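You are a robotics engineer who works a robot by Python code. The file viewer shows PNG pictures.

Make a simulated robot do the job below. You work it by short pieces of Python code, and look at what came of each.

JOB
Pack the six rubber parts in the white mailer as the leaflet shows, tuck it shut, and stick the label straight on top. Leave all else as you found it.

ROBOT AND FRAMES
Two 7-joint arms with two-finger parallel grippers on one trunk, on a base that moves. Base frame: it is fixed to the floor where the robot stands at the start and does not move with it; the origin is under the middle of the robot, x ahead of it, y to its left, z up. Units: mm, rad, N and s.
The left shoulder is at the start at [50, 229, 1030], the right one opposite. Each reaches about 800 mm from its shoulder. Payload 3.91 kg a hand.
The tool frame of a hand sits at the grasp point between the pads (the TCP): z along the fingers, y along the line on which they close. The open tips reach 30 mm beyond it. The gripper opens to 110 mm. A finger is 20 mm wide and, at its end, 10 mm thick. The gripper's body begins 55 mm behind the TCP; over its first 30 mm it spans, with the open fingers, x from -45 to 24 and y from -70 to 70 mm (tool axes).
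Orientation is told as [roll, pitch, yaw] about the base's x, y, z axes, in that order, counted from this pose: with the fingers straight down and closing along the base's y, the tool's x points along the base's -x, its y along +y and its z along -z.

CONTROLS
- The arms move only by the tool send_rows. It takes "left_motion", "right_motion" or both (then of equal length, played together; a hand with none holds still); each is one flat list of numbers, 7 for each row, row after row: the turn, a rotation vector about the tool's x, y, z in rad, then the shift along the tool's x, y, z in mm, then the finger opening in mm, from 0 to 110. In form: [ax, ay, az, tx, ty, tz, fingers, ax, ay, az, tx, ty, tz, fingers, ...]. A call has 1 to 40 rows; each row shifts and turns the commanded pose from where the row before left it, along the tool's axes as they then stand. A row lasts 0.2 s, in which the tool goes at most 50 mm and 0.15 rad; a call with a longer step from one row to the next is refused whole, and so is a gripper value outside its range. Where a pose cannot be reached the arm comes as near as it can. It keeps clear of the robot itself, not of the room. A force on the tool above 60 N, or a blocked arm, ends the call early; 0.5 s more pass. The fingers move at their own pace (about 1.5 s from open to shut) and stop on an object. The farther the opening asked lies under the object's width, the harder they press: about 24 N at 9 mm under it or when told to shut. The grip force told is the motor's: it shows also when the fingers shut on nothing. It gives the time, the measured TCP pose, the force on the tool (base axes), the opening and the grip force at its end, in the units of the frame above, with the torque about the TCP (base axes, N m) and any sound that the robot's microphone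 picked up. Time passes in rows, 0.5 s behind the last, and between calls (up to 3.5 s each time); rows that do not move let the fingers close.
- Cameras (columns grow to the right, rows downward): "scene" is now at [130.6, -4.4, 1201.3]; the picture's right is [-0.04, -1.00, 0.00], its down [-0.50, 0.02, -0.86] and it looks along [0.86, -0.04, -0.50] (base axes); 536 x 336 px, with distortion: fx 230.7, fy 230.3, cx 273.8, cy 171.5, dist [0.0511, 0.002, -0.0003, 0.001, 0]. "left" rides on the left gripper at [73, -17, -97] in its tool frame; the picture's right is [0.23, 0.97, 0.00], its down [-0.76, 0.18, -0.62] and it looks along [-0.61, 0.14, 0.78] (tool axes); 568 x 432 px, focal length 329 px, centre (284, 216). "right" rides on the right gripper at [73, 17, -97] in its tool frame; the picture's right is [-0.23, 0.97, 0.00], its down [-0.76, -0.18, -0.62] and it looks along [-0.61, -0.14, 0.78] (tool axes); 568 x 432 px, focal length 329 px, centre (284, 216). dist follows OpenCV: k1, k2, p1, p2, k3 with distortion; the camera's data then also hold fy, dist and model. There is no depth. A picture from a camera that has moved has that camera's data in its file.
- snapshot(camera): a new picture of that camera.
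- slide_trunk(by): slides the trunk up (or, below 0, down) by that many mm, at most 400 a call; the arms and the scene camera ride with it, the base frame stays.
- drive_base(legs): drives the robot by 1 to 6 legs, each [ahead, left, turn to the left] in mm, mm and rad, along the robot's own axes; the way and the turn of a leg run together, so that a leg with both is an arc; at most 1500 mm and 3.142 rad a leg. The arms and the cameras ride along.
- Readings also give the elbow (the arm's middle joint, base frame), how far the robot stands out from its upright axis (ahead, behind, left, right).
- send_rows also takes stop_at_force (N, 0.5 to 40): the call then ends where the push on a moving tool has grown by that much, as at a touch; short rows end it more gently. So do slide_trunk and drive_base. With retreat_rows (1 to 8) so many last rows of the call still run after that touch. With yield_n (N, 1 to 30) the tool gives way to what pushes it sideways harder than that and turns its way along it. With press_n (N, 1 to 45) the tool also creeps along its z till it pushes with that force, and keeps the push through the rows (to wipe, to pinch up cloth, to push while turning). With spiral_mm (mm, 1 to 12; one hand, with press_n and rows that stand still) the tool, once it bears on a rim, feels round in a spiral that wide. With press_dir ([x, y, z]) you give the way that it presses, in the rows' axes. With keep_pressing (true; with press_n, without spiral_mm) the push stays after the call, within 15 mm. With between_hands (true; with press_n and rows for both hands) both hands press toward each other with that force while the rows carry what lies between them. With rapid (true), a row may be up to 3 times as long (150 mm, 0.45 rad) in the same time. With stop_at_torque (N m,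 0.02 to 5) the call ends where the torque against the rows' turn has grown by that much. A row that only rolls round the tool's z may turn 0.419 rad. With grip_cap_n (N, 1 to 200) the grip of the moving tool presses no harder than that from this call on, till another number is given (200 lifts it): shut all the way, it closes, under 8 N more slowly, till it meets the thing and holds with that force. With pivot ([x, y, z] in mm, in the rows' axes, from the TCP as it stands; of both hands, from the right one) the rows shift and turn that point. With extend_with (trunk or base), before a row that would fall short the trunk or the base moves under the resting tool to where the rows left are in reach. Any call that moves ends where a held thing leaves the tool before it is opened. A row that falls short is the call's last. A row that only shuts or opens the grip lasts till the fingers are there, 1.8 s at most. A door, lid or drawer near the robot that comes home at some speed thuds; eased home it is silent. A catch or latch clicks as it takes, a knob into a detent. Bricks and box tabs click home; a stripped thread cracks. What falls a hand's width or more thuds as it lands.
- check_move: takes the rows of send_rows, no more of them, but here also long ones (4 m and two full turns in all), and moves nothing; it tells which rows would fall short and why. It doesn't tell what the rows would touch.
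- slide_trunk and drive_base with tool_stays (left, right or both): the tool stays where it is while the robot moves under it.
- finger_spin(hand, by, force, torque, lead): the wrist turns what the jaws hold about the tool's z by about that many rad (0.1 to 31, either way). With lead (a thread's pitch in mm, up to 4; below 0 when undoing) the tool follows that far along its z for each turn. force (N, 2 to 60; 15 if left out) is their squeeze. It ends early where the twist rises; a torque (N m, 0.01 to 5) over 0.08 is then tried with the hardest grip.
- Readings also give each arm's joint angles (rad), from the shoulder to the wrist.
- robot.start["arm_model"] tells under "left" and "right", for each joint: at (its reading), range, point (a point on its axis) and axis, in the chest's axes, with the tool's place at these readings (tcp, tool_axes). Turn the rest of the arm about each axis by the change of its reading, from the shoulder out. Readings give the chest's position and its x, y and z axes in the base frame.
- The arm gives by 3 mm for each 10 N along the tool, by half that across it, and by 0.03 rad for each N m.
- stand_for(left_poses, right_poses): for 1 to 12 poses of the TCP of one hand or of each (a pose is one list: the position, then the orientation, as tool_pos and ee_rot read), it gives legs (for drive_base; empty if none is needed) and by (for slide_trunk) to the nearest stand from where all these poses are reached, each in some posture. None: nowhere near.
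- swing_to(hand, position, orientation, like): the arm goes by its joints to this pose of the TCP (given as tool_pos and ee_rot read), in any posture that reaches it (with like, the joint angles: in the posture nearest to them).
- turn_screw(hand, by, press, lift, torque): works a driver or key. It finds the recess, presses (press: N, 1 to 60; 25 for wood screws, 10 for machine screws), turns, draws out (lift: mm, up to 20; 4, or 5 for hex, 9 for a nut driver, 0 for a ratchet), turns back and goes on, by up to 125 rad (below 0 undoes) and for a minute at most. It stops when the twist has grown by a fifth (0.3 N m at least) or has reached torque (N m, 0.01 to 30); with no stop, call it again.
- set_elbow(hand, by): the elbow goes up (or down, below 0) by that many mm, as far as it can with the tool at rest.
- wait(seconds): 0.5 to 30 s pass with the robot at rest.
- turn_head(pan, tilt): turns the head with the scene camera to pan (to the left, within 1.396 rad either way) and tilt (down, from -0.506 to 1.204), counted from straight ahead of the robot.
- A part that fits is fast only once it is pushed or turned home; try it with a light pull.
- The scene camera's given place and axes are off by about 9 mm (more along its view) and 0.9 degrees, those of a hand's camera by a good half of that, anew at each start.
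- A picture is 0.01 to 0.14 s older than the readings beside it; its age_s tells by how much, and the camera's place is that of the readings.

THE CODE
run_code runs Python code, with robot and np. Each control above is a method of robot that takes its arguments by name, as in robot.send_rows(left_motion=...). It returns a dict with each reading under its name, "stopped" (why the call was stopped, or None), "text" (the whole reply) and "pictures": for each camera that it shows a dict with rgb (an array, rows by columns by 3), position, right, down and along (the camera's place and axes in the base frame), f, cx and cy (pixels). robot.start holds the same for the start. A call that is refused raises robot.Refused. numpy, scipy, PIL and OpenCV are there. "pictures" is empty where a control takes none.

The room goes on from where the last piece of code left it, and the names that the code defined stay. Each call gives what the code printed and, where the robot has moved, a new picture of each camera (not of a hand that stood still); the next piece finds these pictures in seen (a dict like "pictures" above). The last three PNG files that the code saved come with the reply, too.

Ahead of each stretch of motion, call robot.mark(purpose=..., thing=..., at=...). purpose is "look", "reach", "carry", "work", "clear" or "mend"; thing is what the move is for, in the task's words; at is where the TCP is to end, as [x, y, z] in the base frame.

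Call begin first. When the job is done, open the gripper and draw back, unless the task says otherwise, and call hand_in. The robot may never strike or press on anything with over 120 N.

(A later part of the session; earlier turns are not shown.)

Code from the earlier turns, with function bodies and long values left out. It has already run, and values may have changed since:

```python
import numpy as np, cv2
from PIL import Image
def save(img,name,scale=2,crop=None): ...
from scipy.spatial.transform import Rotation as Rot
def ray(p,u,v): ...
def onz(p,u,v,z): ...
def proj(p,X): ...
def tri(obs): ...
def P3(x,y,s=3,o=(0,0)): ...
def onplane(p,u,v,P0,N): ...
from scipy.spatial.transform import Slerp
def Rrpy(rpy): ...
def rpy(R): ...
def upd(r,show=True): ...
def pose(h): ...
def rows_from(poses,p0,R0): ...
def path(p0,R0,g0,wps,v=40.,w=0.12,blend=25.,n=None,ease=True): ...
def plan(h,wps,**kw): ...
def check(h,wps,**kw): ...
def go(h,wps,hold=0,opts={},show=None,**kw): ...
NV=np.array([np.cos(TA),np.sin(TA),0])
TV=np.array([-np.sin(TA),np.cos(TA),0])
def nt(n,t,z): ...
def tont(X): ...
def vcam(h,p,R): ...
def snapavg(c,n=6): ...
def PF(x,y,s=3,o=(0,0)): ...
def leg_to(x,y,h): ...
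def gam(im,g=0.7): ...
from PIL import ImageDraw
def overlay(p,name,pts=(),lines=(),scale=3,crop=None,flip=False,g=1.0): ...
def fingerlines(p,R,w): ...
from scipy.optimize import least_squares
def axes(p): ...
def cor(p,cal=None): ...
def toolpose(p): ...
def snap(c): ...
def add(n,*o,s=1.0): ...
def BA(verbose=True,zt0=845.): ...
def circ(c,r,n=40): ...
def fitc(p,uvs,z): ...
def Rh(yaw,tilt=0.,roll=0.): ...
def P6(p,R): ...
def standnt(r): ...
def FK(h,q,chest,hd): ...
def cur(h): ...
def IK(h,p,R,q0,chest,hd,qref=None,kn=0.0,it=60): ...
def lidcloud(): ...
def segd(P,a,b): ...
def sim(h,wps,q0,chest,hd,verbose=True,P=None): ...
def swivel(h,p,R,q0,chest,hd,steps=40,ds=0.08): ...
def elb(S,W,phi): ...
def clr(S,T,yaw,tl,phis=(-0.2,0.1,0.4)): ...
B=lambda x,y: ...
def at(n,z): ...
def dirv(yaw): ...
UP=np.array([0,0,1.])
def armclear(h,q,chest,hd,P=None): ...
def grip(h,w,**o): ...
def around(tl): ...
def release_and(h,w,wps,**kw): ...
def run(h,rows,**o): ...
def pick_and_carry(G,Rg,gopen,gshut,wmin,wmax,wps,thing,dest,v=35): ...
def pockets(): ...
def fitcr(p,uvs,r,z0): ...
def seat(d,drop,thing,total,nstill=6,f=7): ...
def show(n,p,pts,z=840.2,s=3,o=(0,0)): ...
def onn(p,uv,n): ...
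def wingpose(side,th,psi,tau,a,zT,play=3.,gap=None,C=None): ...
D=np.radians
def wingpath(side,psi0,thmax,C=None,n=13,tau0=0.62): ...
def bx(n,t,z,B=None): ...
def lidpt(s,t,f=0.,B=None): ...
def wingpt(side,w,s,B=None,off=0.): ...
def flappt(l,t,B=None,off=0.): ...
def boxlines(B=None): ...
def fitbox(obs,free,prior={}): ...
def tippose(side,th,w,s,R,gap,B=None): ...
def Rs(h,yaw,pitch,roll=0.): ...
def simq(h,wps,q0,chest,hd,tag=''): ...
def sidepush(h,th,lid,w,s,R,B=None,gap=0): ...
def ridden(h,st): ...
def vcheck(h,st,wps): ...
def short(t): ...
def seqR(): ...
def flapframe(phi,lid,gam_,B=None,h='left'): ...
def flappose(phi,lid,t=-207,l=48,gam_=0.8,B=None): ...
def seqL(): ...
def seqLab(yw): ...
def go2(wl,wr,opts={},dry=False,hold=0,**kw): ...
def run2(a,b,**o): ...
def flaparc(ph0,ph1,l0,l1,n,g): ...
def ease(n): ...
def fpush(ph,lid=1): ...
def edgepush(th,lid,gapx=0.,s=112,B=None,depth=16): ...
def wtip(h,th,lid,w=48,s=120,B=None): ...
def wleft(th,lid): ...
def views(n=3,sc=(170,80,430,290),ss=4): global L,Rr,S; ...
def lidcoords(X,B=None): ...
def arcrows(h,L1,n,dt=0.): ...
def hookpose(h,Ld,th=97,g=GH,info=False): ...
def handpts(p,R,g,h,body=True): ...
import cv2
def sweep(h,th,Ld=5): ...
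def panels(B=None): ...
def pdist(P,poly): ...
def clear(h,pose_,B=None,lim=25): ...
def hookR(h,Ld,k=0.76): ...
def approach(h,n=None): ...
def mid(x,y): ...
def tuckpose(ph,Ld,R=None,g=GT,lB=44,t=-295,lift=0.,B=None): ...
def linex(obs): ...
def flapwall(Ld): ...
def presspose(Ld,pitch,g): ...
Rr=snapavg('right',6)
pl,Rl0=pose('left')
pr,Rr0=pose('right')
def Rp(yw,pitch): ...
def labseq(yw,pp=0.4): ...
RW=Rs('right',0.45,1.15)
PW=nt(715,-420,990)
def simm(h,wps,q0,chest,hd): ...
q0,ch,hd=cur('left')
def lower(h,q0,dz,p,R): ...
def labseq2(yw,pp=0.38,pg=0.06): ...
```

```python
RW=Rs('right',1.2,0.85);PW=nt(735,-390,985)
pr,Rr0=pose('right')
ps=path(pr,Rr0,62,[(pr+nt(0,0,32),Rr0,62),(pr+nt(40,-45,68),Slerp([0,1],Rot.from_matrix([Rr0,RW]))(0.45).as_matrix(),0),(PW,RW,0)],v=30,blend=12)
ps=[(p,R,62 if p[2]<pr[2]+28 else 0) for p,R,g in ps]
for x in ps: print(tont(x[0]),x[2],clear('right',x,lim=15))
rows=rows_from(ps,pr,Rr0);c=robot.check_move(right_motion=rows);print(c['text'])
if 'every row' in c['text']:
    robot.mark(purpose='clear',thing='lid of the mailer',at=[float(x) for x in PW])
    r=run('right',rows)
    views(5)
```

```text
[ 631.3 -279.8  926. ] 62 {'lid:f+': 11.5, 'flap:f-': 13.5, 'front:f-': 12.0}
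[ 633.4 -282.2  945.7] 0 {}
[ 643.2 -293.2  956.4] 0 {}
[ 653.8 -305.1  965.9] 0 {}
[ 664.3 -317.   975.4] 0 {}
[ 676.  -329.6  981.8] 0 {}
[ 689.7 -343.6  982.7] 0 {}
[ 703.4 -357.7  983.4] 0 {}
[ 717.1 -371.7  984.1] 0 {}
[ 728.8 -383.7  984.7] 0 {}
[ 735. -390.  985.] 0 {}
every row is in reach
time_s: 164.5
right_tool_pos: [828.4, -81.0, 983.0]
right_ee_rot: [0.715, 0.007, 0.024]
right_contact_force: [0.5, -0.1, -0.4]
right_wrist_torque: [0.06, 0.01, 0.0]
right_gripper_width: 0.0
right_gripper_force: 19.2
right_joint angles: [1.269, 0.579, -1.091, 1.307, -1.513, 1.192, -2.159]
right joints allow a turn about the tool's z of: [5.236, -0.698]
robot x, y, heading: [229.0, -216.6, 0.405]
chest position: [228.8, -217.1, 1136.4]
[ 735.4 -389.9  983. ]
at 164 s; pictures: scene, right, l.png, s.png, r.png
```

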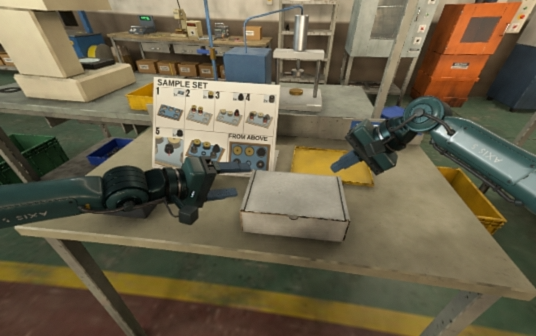

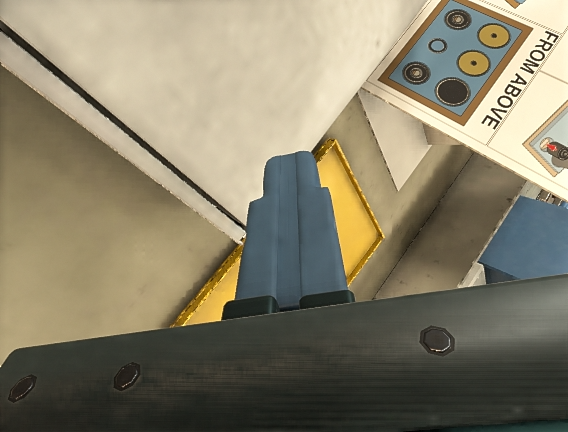

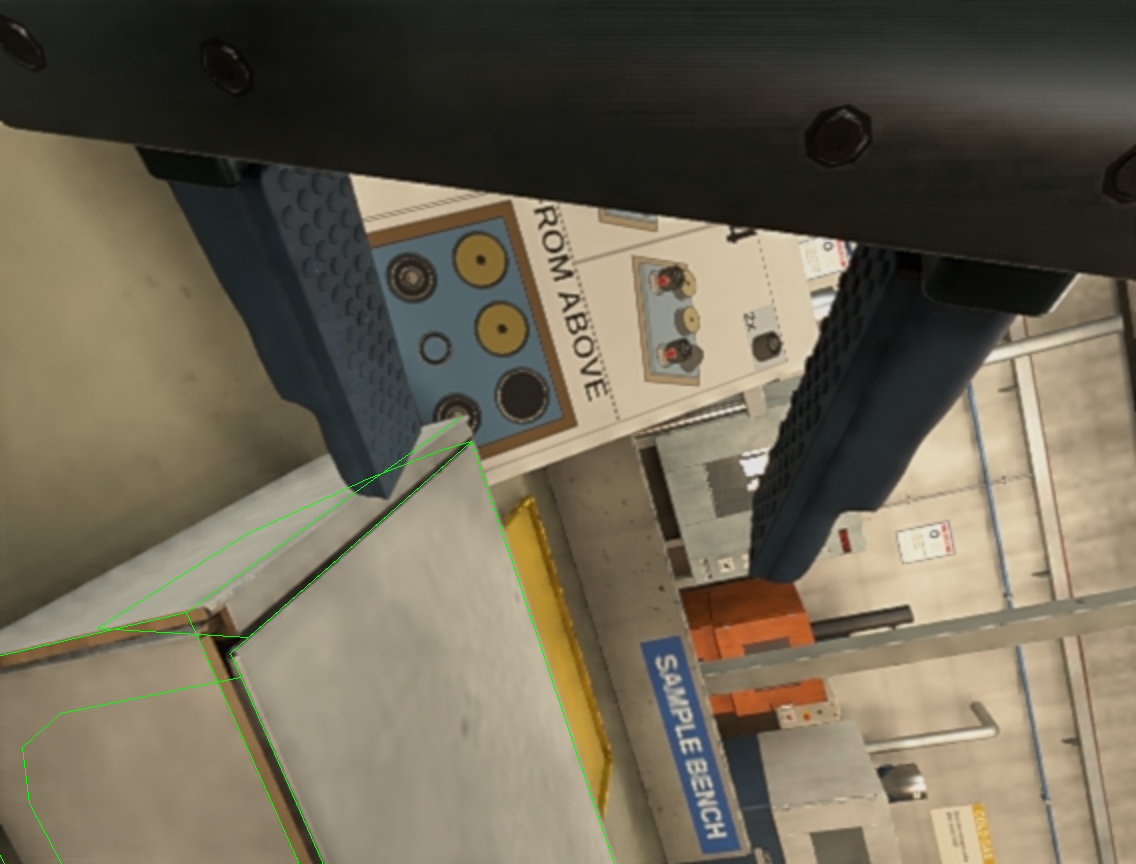

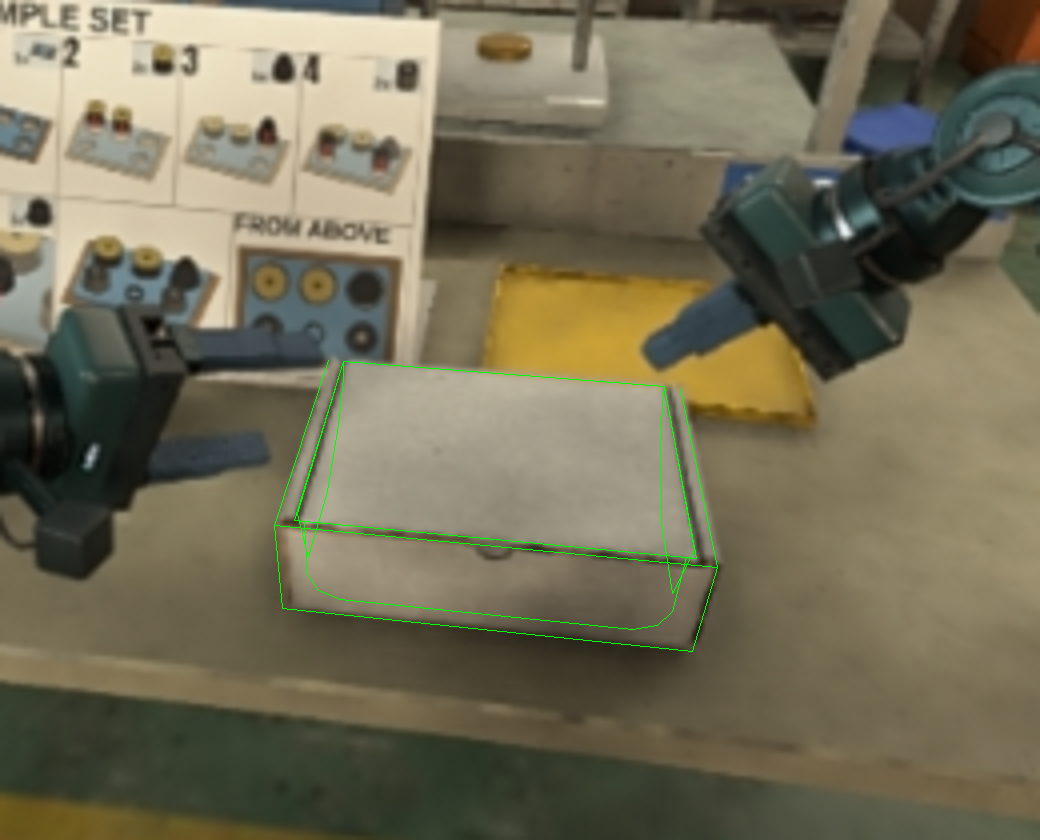

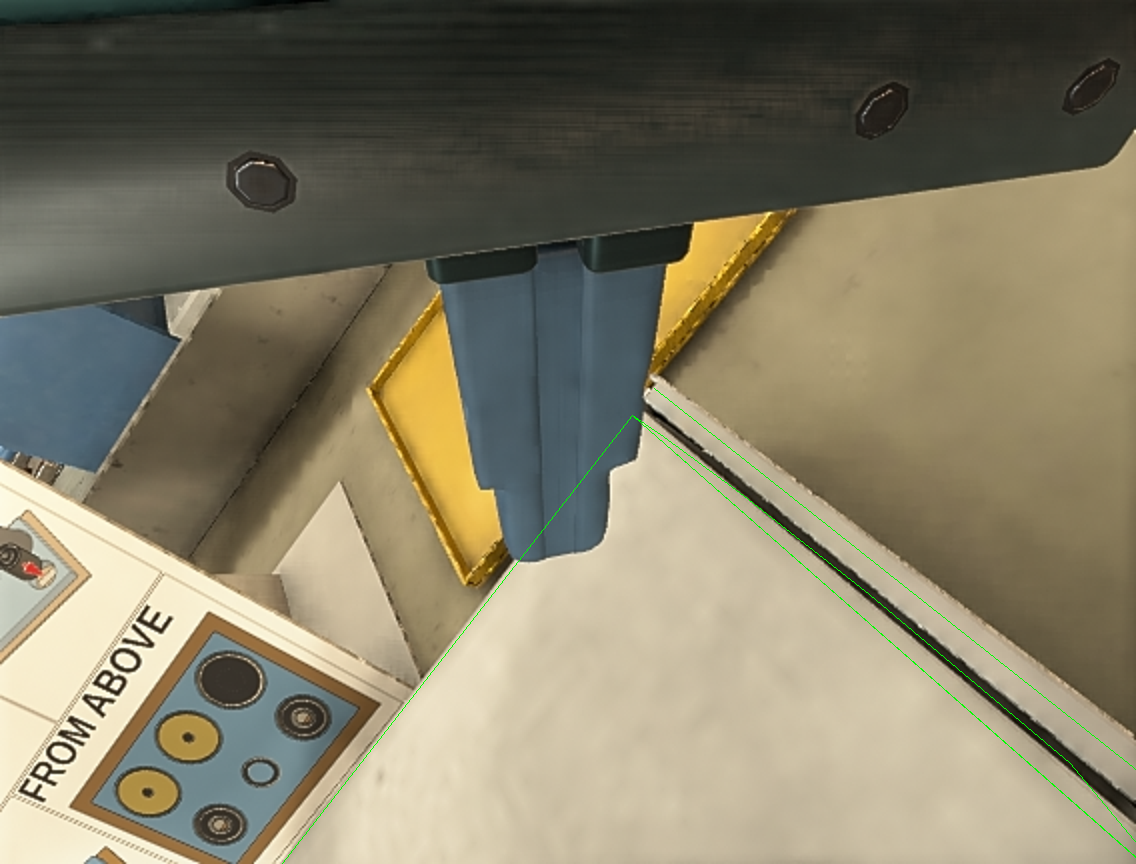

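```python
S=snapavg('scene',12); Sbox=S
def rect(pic,n0,n1,t0,t1,z,res=4,g=1.0,name=None):
    """top view of the plane z: up = +n, left = +t"""
    ns=np.arange(n1,n0,-1/res); ts=np.arange(t1,t0,-1/res); N,T=np.meshgrid(ns,ts,indexing='ij')
    X=N.reshape(-1,1)*NV+T.reshape(-1,1)*TV+np.array([0,0,z]); uv=proj(cor(pic),X).reshape(*N.shape,2).astype(np.float32)
    im=cv2.remap(gam(pic['rgb'],g),uv[...,0],uv[...,1],cv2.INTER_CUBIC)
    if name:
        I=Image.fromarray(im); d=ImageDraw.Draw(I)
        for n in np.arange(np.ceil(n0/20)*20,n1,20): y=(n1-n)*res; d.line([0,y,8,y],fill=(255,0,0)); d.text((10,y-5),str(int(n)),fill=(255,0,0))
        for t in np.arange(np.ceil(t0/20)*20,t1,20): x=(t1-t)*res; d.line([x,0,x,8],fill=(255,0,0)); d.text((x-10,10),str(int(t)),fill=(255,0,0))
        I.save(name)
    return im,ns,ts
im,ns,ts=rect(S,600,820,-430,-130,899,name='s.png')
gr=im.mean(2)
def darkline(gr,axis,coords,rng,along,others):
    out=[]
    for a in along:
        i=np.argmin(abs(others-a)); prof=(gr[i-12:i+12].mean(0) if axis==1 else gr[:,i-12:i+12].mean(1)); m=(coords>rng[0])&(coords<rng[1])
        out.append((a,coords[m][np.argmin(prof[m])]))
    out=np.array(out); k=np.polyfit(out[:,0],out[:,1],1); return k,out
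k,o=darkline(gr,0,ns,(620,642),[-180,-200,-220,-240,-320,-340,-360,-380],ts);print('front gap',np.degrees(-k[0]),np.polyval(k,-280))
k,o=darkline(gr,1,ts,(-172,-154),range(650,790,15),ns);print('left gap',np.degrees(k[0]),np.polyval(k,712))
k,o=darkline(gr,1,ts,(-404,-386),range(650,790,15),ns);print('right gap',np.degrees(k[0]),np.polyval(k,712))
im,ns,ts=rect(Rr,660,820,-430,-250,899,name='r.png');gr=im.mean(2)
k,o=darkline(gr,1,ts,(-407,-386),range(700,785,10),ns);print('right gap (hand cam)',np.degrees(k[0]),np.polyval(k,712))
```

```text
front gap 0.7095657879513549 626.75
left gap 1.475800381397596 -164.91666666666669
right gap 1.0359539932163184 -397.92444444444436
right gap (hand cam) 0.11936620731896865 -399.78055555555574
at 164 s; pictures: s.png, r.png
```

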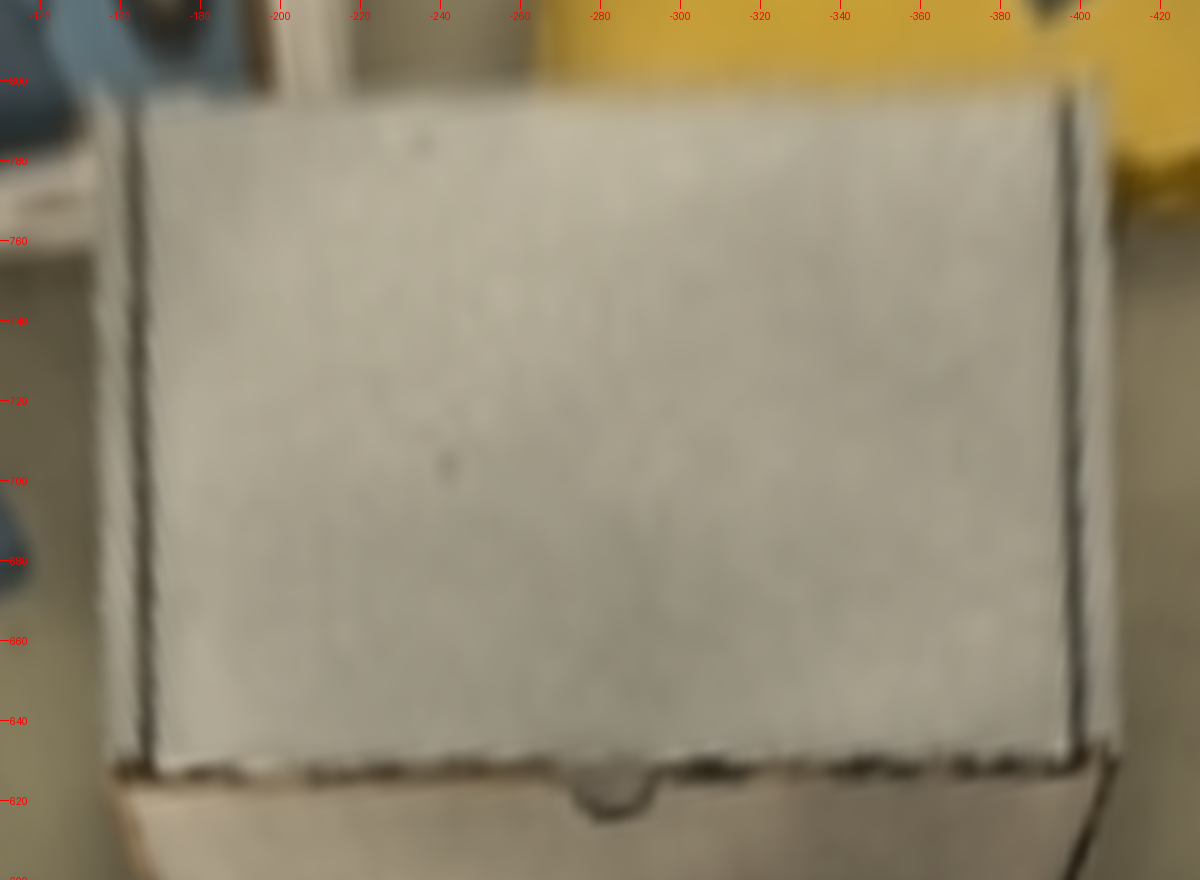

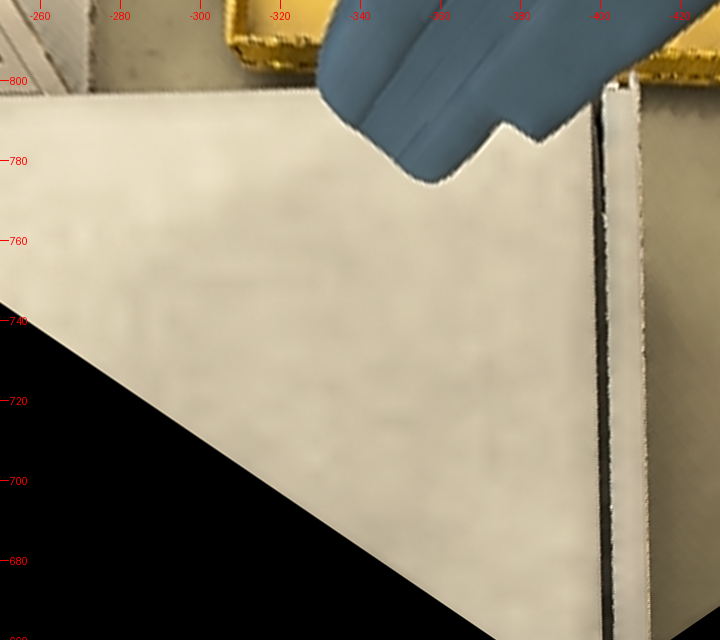

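```python
LIDC=np.array([712.5,-281.5]);LIDYAW=D(1.05)
pr,Rr0=pose('right');qr,ch,hd=cur('right')
q1=lower('right',qr,-220,pr,Rr0); print(np.round(q1,2),tont(FK('right',q1,ch+np.array([0,0,-220]),hd)[2][3]))
Q,em,E=simm('right',[(nt(750,-298,927),RW,0),(nt(655,-298,927),RW,0),(nt(655,-270,927),RW,0)],q1,ch+np.array([0,0,-220]),hd);print(em,np.round(Q[-1],2),E.round())
if em<3:
    robot.mark(purpose='reach',thing='label',at=[float(x) for x in pose('left')[0]])
    r=robot.slide_trunk(by=-220,tool_stays='both'); upd(r); print(r['stopped'],tont(pose('left')[0]),tont(pose('right')[0]))
```

```text
[ 1.7  0.4 -1.   1.  -1.4  1.6 -2.1] [ 468.6 -627.   964.9]
0.0051843370025103025 [ 1.6  0.4 -1.1  1.5 -1.5  1.3 -1.6] [[ 486. -577.  943.]
 [ 468. -638.  926.]
 [ 476. -617.  930.]]
time_s: 168.5
left_tool_pos: [638.8, 113.6, 976.5]
left_ee_rot: [-1.232, -0.287, 1.002]
left_contact_force: [0.2, -0.2, -0.6]
left_wrist_torque: [0.01, 0.0, 0.03]
left_gripper_width: 74.0
left_gripper_force: 0.0
left_joint angles: [1.817, 1.108, -1.466, 1.986, -1.4, 0.574, -1.805]
right_tool_pos: [827.5, -79.7, 984.0]
right_ee_rot: [0.71, 0.009, 0.023]
right_contact_force: [0.3, 0.7, -0.4]
right_wrist_torque: [0.01, 0.03, 0.01]
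right_gripper_width: 0.0
right_gripper_force: 18.5
right_joint angles: [1.705, 0.435, -1.014, 1.028, -1.403, 1.552, -2.077]
robot x, y, heading: [229.0, -216.6, 0.405]
chest position: [229.7, -216.6, 916.8]
None [ 634.  -137.8  976.5] [ 735.1 -388.3  984. ]
at 169 s; pictures: scene
```

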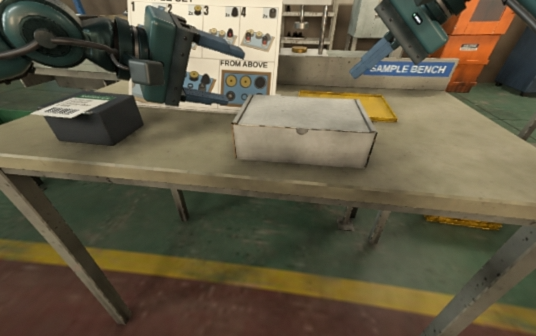

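```python
S=snapavg('scene',12)
LAB=[nt(605,200,896),nt(604,123,896),nt(718,124,897.5),nt(717,200,897.5)]
overlay(cor(S),'s.png',lines=[LAB+LAB[:1],[nt(638,103,896),nt(742,103,896),nt(742,220,896),nt(638,220,896),nt(638,103,896)]]+boxlines()[4:],scale=8,crop=(20,80,160,160))
save(S['rgb'],'s2.png',8,(20,80,160,160))
overlay(cor(S),'s3.png',lines=boxlines()[4:],scale=6,crop=(220,80,400,180))
print(tont(cor(S)['position']))
```

```text
[ 250.9 -279.7 1069.3]
at 169 s; pictures: s.png, s2.png, s3.png
```

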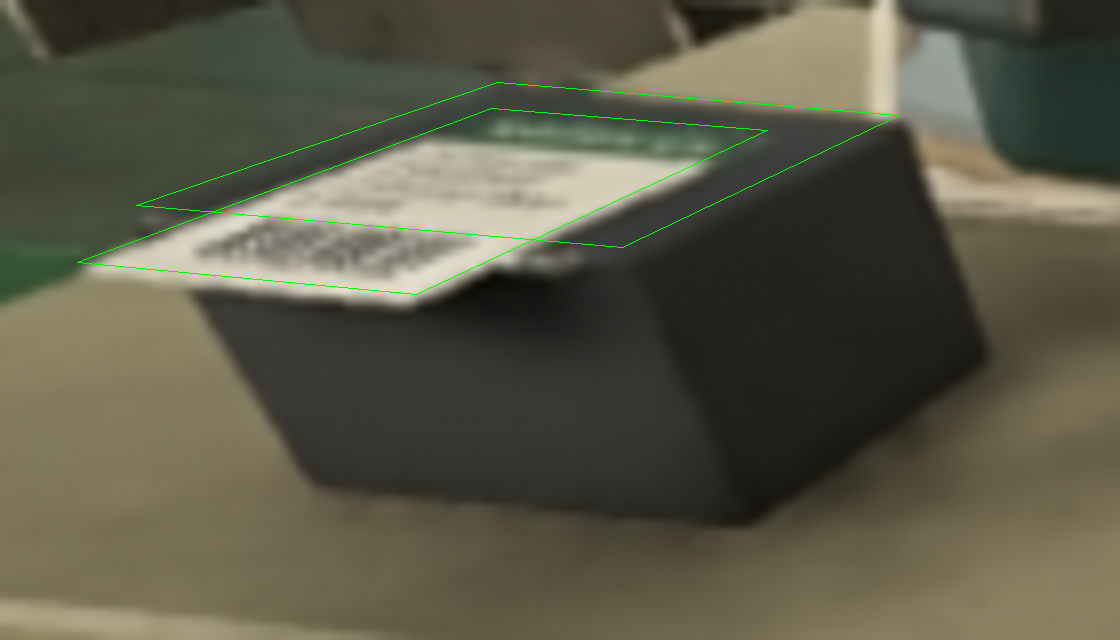

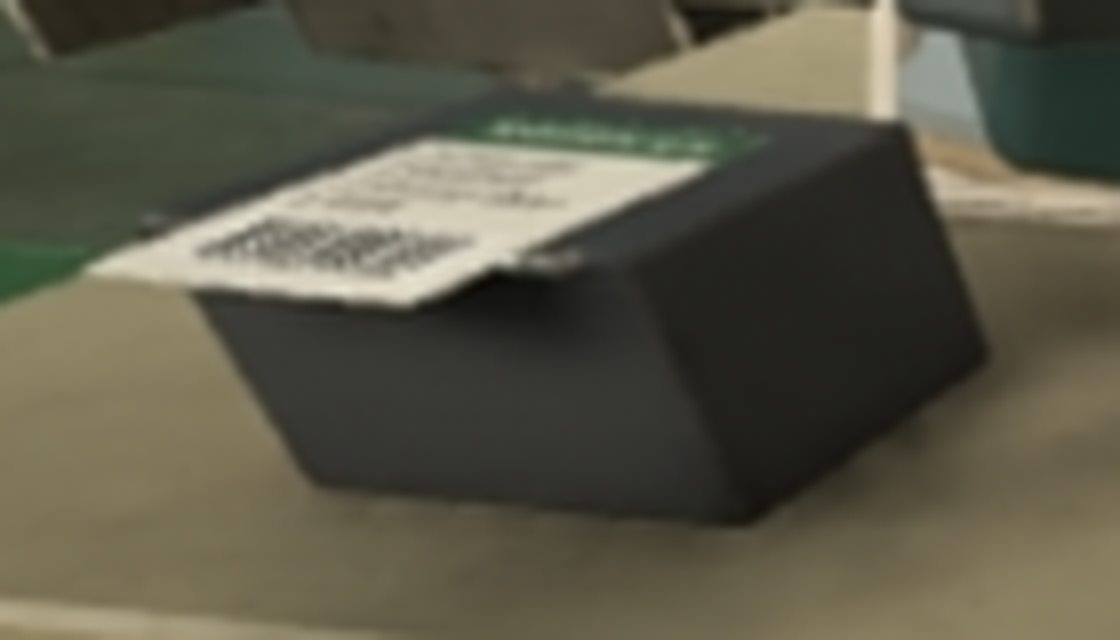

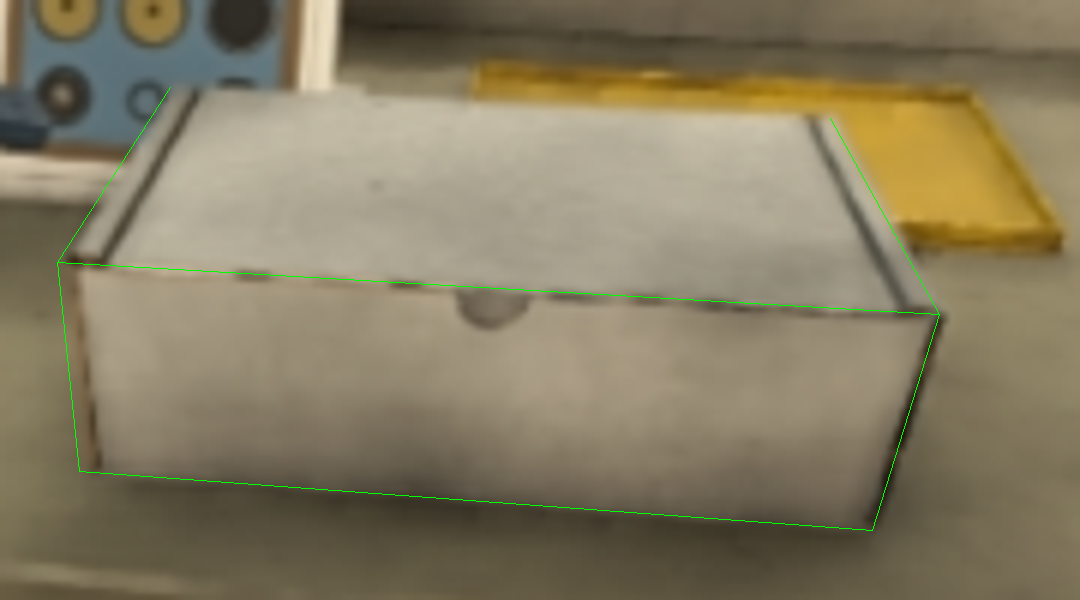

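```python
YW=-0.35;Rg=Rp(YW,0.05)
tipG=nt(620,161.5,894.5);G0=tipG-26.8*Rg[:,2]
pl,Rl0=pose('left')
wps=[(nt(598,-65,970),Rs('left',-0.75,0.25),34),(nt(556,70,940),Rs('left',-0.47,0.2),34),(G0-48*Rg[:,2]+nt(0,-8,18),Rp(YW,0.13),34),(G0-38*Rg[:,2]+nt(0,0,9),Rp(YW,0.1),34)]
ps=[(p,R,34) for p,R,g in path(pl,Rl0,74,wps,v=36,blend=20)]
for x in ps: print(tont(x[0]),tont(x[0]+26.8*x[1][:,2]))
rows=rows_from(ps,pl,Rl0)
rest=labseq2(YW)[3:]
c=robot.check_move(left_motion=rows+rows_from(rest,ps[-1][0],ps[-1][1]));print(c['text'])
Q,em,E=simm('left',ps+rest,*cur('left'));print(em,np.round(Q.min(0),2),np.round(Q.max(0),2),E.min(0).round(),E.max(0).round())
```

```text
[ 628.6 -126.9  975.5] [ 645.6 -146.   967.3]
[ 618.5 -106.4  973.7] [ 636.1 -125.1  966.1]
[606.5 -82.2 971.5] [ 624.9 -100.4  964.5]
[595.1 -55.  967.6] [614.5 -72.3 961.1]
[584.7 -22.1 960.5] [605.2 -38.1 954.3]
[574.3  11.2 953.1] [596.   -3.4 947.2]
[563.9  44.5 945.7] [586.6  31.4 940.1]
[556.1  78.2 938.2] [579.6  66.5 933. ]
[553.6 112.9 930.6] [577.6 102.  926.1]
[551.6 147.7 922.9] [576.2 137.7 919.1]
[552.5 174.9 914.8] [577.4 165.6 911.6]
[559.2 183.7 906.5] [584.3 174.5 904. ]
every row is in reach
0.029197297904218662 [ 1.8  0.5 -2.   1.9 -2.5  0.3 -2.5] [ 2.1  2.  -1.4  2.2 -0.7  1.2 -0. ] [ 82.  85. 861.] [ 438.  253. 1026.]
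at 169 s; pictures: scene
```

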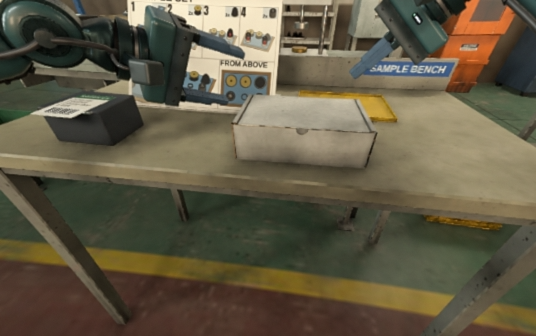

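```python
robot.mark(purpose='reach',thing='label',at=[float(x) for x in ps[-1][0]])
r=run('left',rows)
L=snapavg('left',6);S=snapavg('scene',6)
LAB=[nt(604,200,894.5),nt(604,123,894.5),nt(718,123,896),nt(718,200,896)]
BLK=[nt(638,103,895),nt(742,103,895),nt(742,220,895),nt(638,220,895),nt(638,103,895)]
overlay(cor(L),'l.png',lines=[LAB+LAB[:1],BLK],scale=2,flip=True)
save(gam(np.ascontiguousarray(L['rgb'][::-1,::-1]),0.7),'l2.png',4,(170,130,400,432))
```

```text
time_s: 171.4
left_tool_pos: [450.4, 381.2, 904.3]
left_ee_rot: [-1.481, 0.035, 1.606]
left_contact_force: [0.3, -0.2, 0.5]
left_wrist_torque: [0.01, 0.0, 0.03]
left_gripper_width: 33.7
left_gripper_force: 0.0
left_joint angles: [2.021, 1.948, -1.861, 1.974, -0.778, 0.429, -2.409]
left joints allow a turn about the tool's z of: [0.873, -6.283]
robot x, y, heading: [229.0, -216.6, 0.405]
chest position: [228.7, -217.9, 915.4]
[561.5 181.3 904.3]
at 171 s; pictures: scene, left, l.png, l2.png
```

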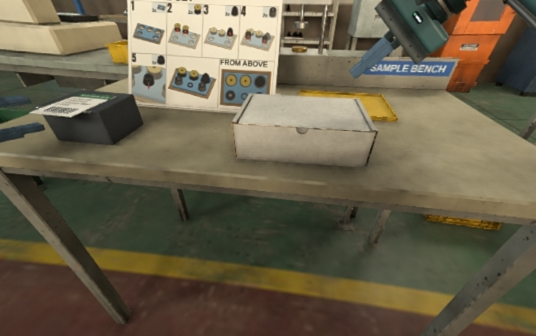

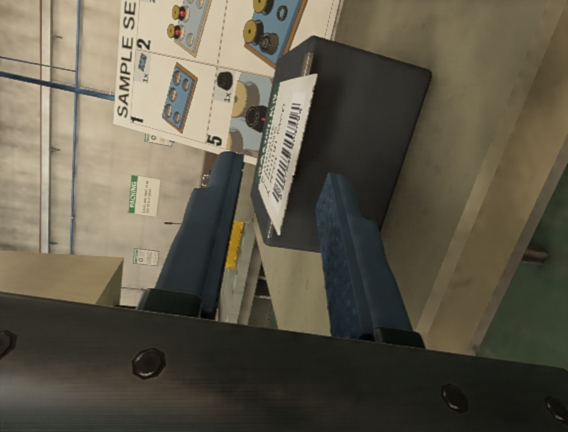

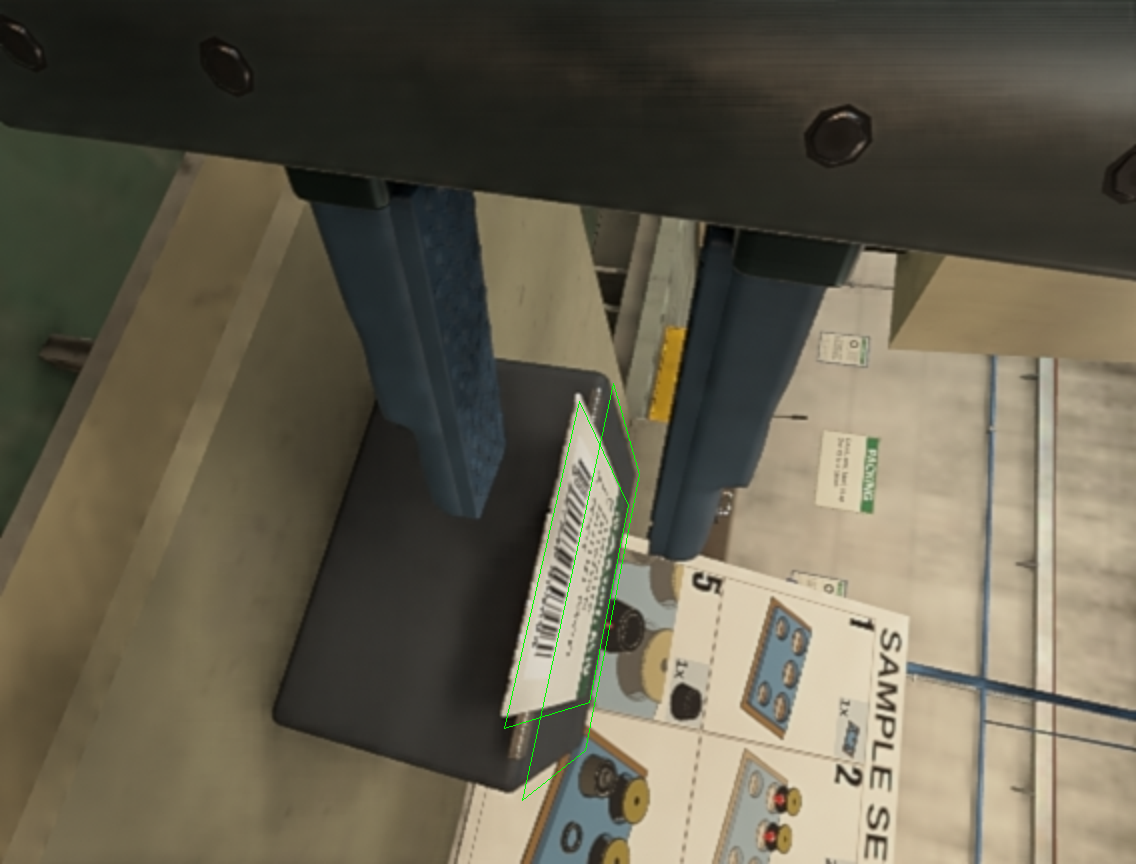

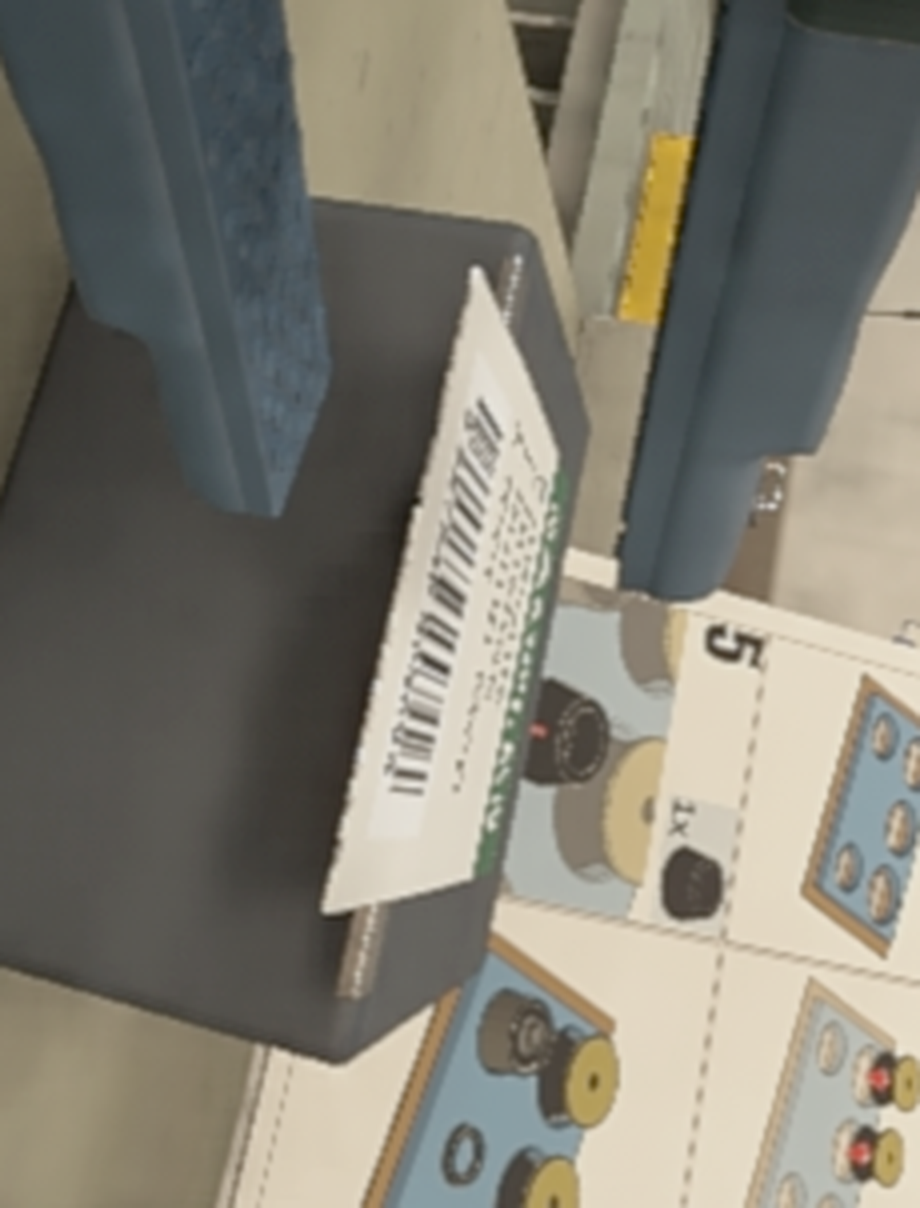

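```python
def labcorn(x,W=76.,Ln=114.):
    n,t,z,yaw,dz=x[:5]; a=dirv(yaw);b=dirv(yaw+np.pi/2); c=nt(n,t,z)
    return np.array([c-a*Ln/2+b*W/2,c-a*Ln/2-b*W/2,c+a*Ln/2-b*W/2+dz*UP,c+a*Ln/2+b*W/2+dz*UP])
oL=[PF(*q,4,(170,130)) for q in[(475,266),(322,913),(486,876),(567,478)]]
oS_=[P3(*q,8,(20,80)) for q in[(82,272),(412,307),(770,138),(490,115)]]
cl,cs=cor(L),cor(S)
def f(x):
    C=labcorn(x,x[5],x[6]); return np.r_[((proj(cl,C)-oL)/1.0).ravel(),((proj(cs,C)-oS_)/0.8).ravel(),(x[5]-76.5)/1.5,(x[6]-114)/2]
s=least_squares(f,[661,161.5,894.5,0,1,76,114],x_scale=[1,1,1,.01,1,1,1]);print(np.round(s.x,2),np.degrees(s.x[3]),np.round(s.fun,1))
for c in labcorn(s.x,s.x[5],s.x[6]): print(tont(c))
LABX=s.x.copy()
# peel bar ends and block front
print('bar',[tont(onz(cl,PF(*q,4,(170,130)),893)) for q in[(340,997),(505,258)]])
```

```text
[662.  163.6 892.6  -0.    0.8  77.7 112.7] -0.4224862246057255 [ 0.6 -0.3  0.4  0.2 -0.2  0.3  0.1 -0.5 -1.4 -0.8  0.5 -1.4 -0.2  0.1  0.5  0.   0.8 -0.6]
[605.9 202.9 892.6]
[605.3 125.1 892.6]
[718.  124.3 893.4]
[718.6 202.  893.4]
Traceback (most recent call last):
  File "code114", line 14, in <module>
    print('bar',[tont(onz(cl,PF(*q,4,(170,130)),893)) for q in[(340,997),(505,258)]])
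                      ~~~^^^^^^^^^^^^^^^^^^^^^^^^^^^
TypeError: onz() missing 1 required positional argument: 'z'
at 171 s; pictures: none, as the robot has not moved
```

```python
tipG=nt(622,163,893.6);G0=tipG-26.8*Rg[:,2]
pl,Rl0=pose('left')
ps=[(p,R,34) for p,R,g in path(pl,Rl0,34,[(G0-16*Rg[:,2]+1*UP,Rg,34),(G0,Rg,34)],v=14,blend=6)]
rows=rows_from(ps,pl,Rl0)+[0,0,0,0,0,0,0.]
c=robot.check_move(left_motion=rows);print(len(ps),c['text'])
if 'every row' in c['text']:
    robot.mark(purpose='reach',thing='label',at=[float(x) for x in G0])
    r=run('left',rows); print(tont(G0))
    L=snapavg('left',6);S=snapavg('scene',6)
    LAB=list(labcorn(LABX,LABX[5],LABX[6]))
    overlay(cor(L),'l.png',lines=[LAB+LAB[:1]],scale=2,flip=True,g=0.7)
    save(S['rgb'],'s2.png',8,(0,70,160,160))
    PG,RG=pose('left')
```

```text
5 every row is in reach
time_s: 173.8
left_tool_pos: [486.1, 387.6, 894.0]
left_ee_rot: [-1.523, 0.02, 1.621]
left_contact_force: [0.4, -0.1, -0.4]
left_wrist_torque: [0.06, -0.04, 0.03]
left_gripper_width: 3.2
left_gripper_force: 23.6
left_joint angles: [2.124, 1.848, -2.039, 1.927, -0.677, 0.297, -2.546]
left joints allow a turn about the tool's z of: [0.873, -6.283]
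robot x, y, heading: [229.0, -216.6, 0.405]
chest position: [228.8, -217.8, 915.4]
[597.  173.7 894. ]
[596.9 172.2 894.9]
at 174 s; pictures: scene, left, l.png, s2.png
```

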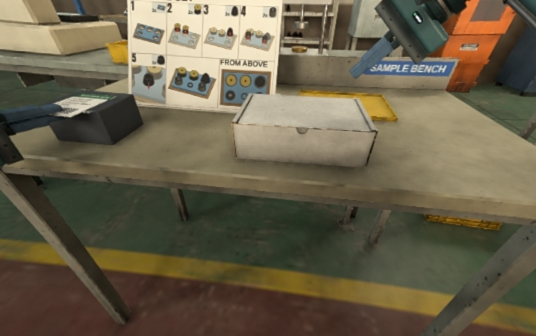

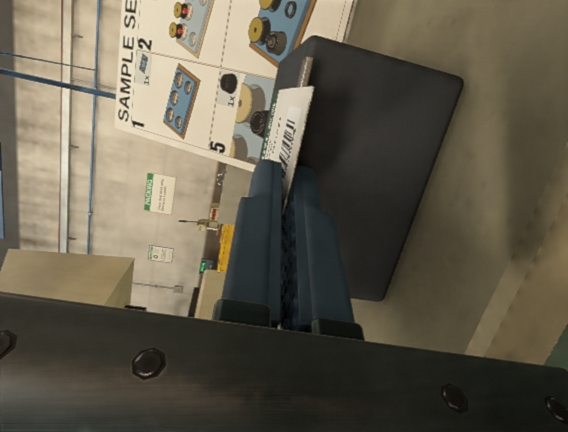

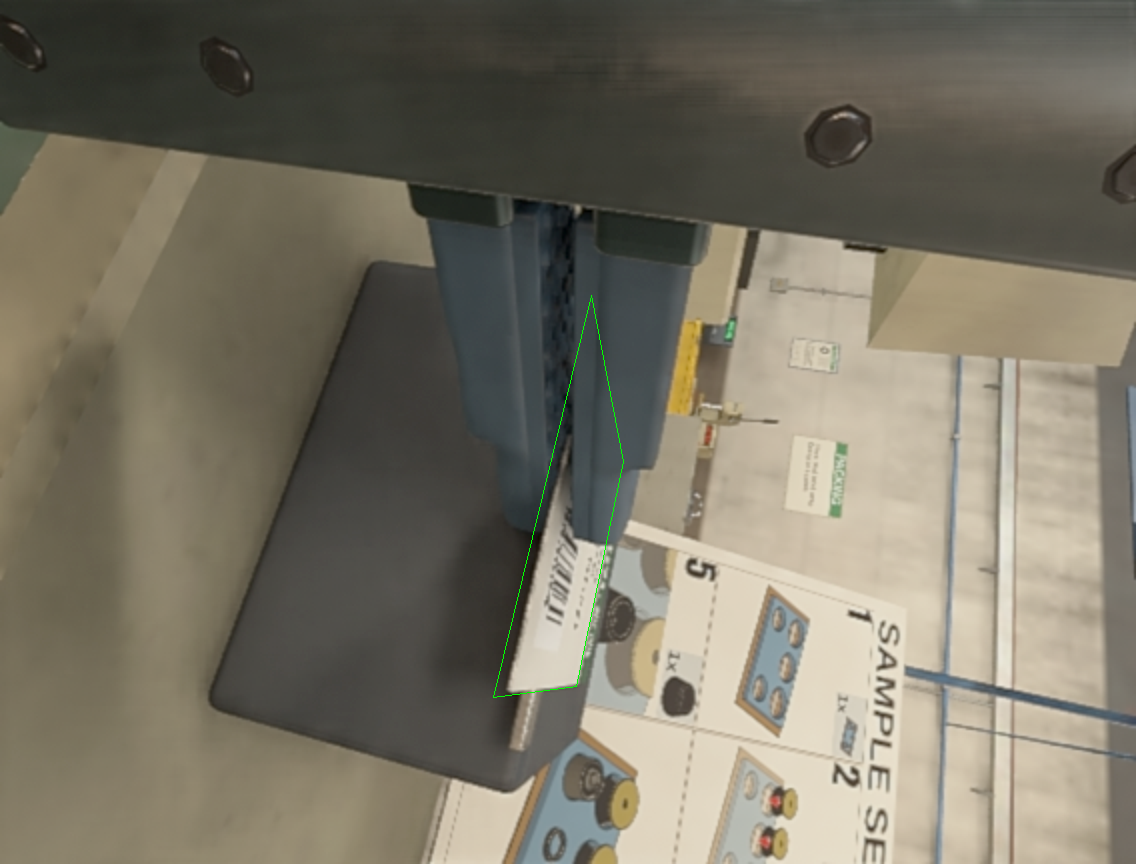

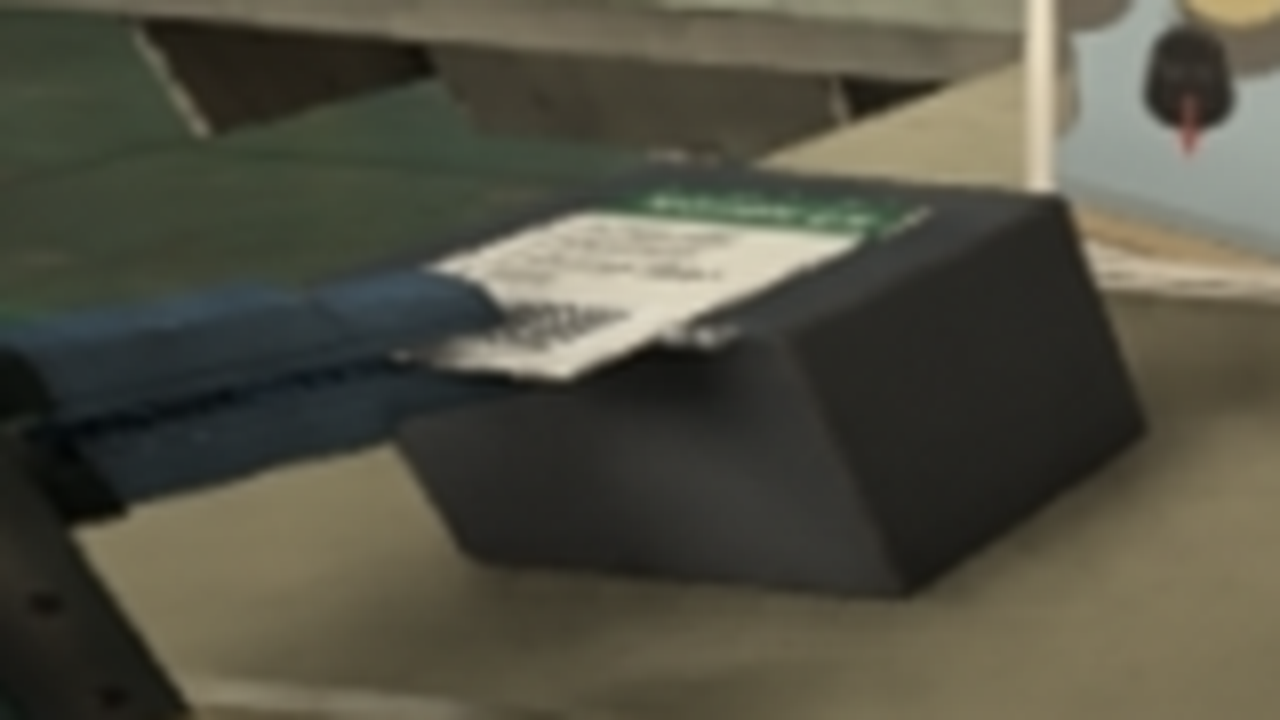

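```python
pl,Rl0=pose('left'); tip0=pl+26.8*Rl0[:,2]
def tp(dn,dz,dp):
    R=Rot.from_rotvec(TV*dp).as_matrix()@Rl0; return tip0+nt(dn,0,dz)-26.8*R[:,2],R,0
ps=[tp(*x) for x in[(0,4,0.02),(0.5,11,0.06),(1.5,20,0.11),(3,30,0.16),(5,41,0.2),(7,52,0.22)]]
rows=rows_from(ps,pl,Rl0)
c=robot.check_move(left_motion=rows);print(c['text'])
if 'every row' in c['text']:
    robot.mark(purpose='carry',thing='label',at=[float(x) for x in ps[-1][0]])
    r=run('left',rows,stop_at_force=8)
    L=snapavg('left',6);S=snapavg('scene',6)
    save(gam(np.ascontiguousarray(L['rgb'][::-1,::-1]),0.7),'l.png',2)
    save(S['rgb'],'s2.png',8,(0,50,160,160))
```

```text
every row is in reach
time_s: 174.9
left_tool_pos: [486.8, 386.3, 896.0]
left_ee_rot: [-1.493, 0.022, 1.615]
left_contact_force: [1.9, 0.2, -2.4]
left_wrist_torque: [0.0, 0.08, -0.01]
left_gripper_width: 3.2
left_gripper_force: 24.2
left_joint angles: [2.054, 1.836, -1.967, 1.922, -0.712, 0.318, -2.492]
left joints allow a turn about the tool's z of: [0.873, -6.283]
robot x, y, heading: [228.9, -216.6, 0.405]
chest position: [228.9, -217.6, 915.5]
stopped in row 2 (left hand): the force on the tool changed by as much as was asked; the commanded pose now lies on the row's line, as far along as the tool got
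STOPPED stopped in row 2 (left hand): the force on the tool changed by as much as was asked; the commanded pose now lies on the row's line, as far along as the tool got
[597.1 172.2 896. ]
at 175 s; pictures: scene, l.png, s2.png
```

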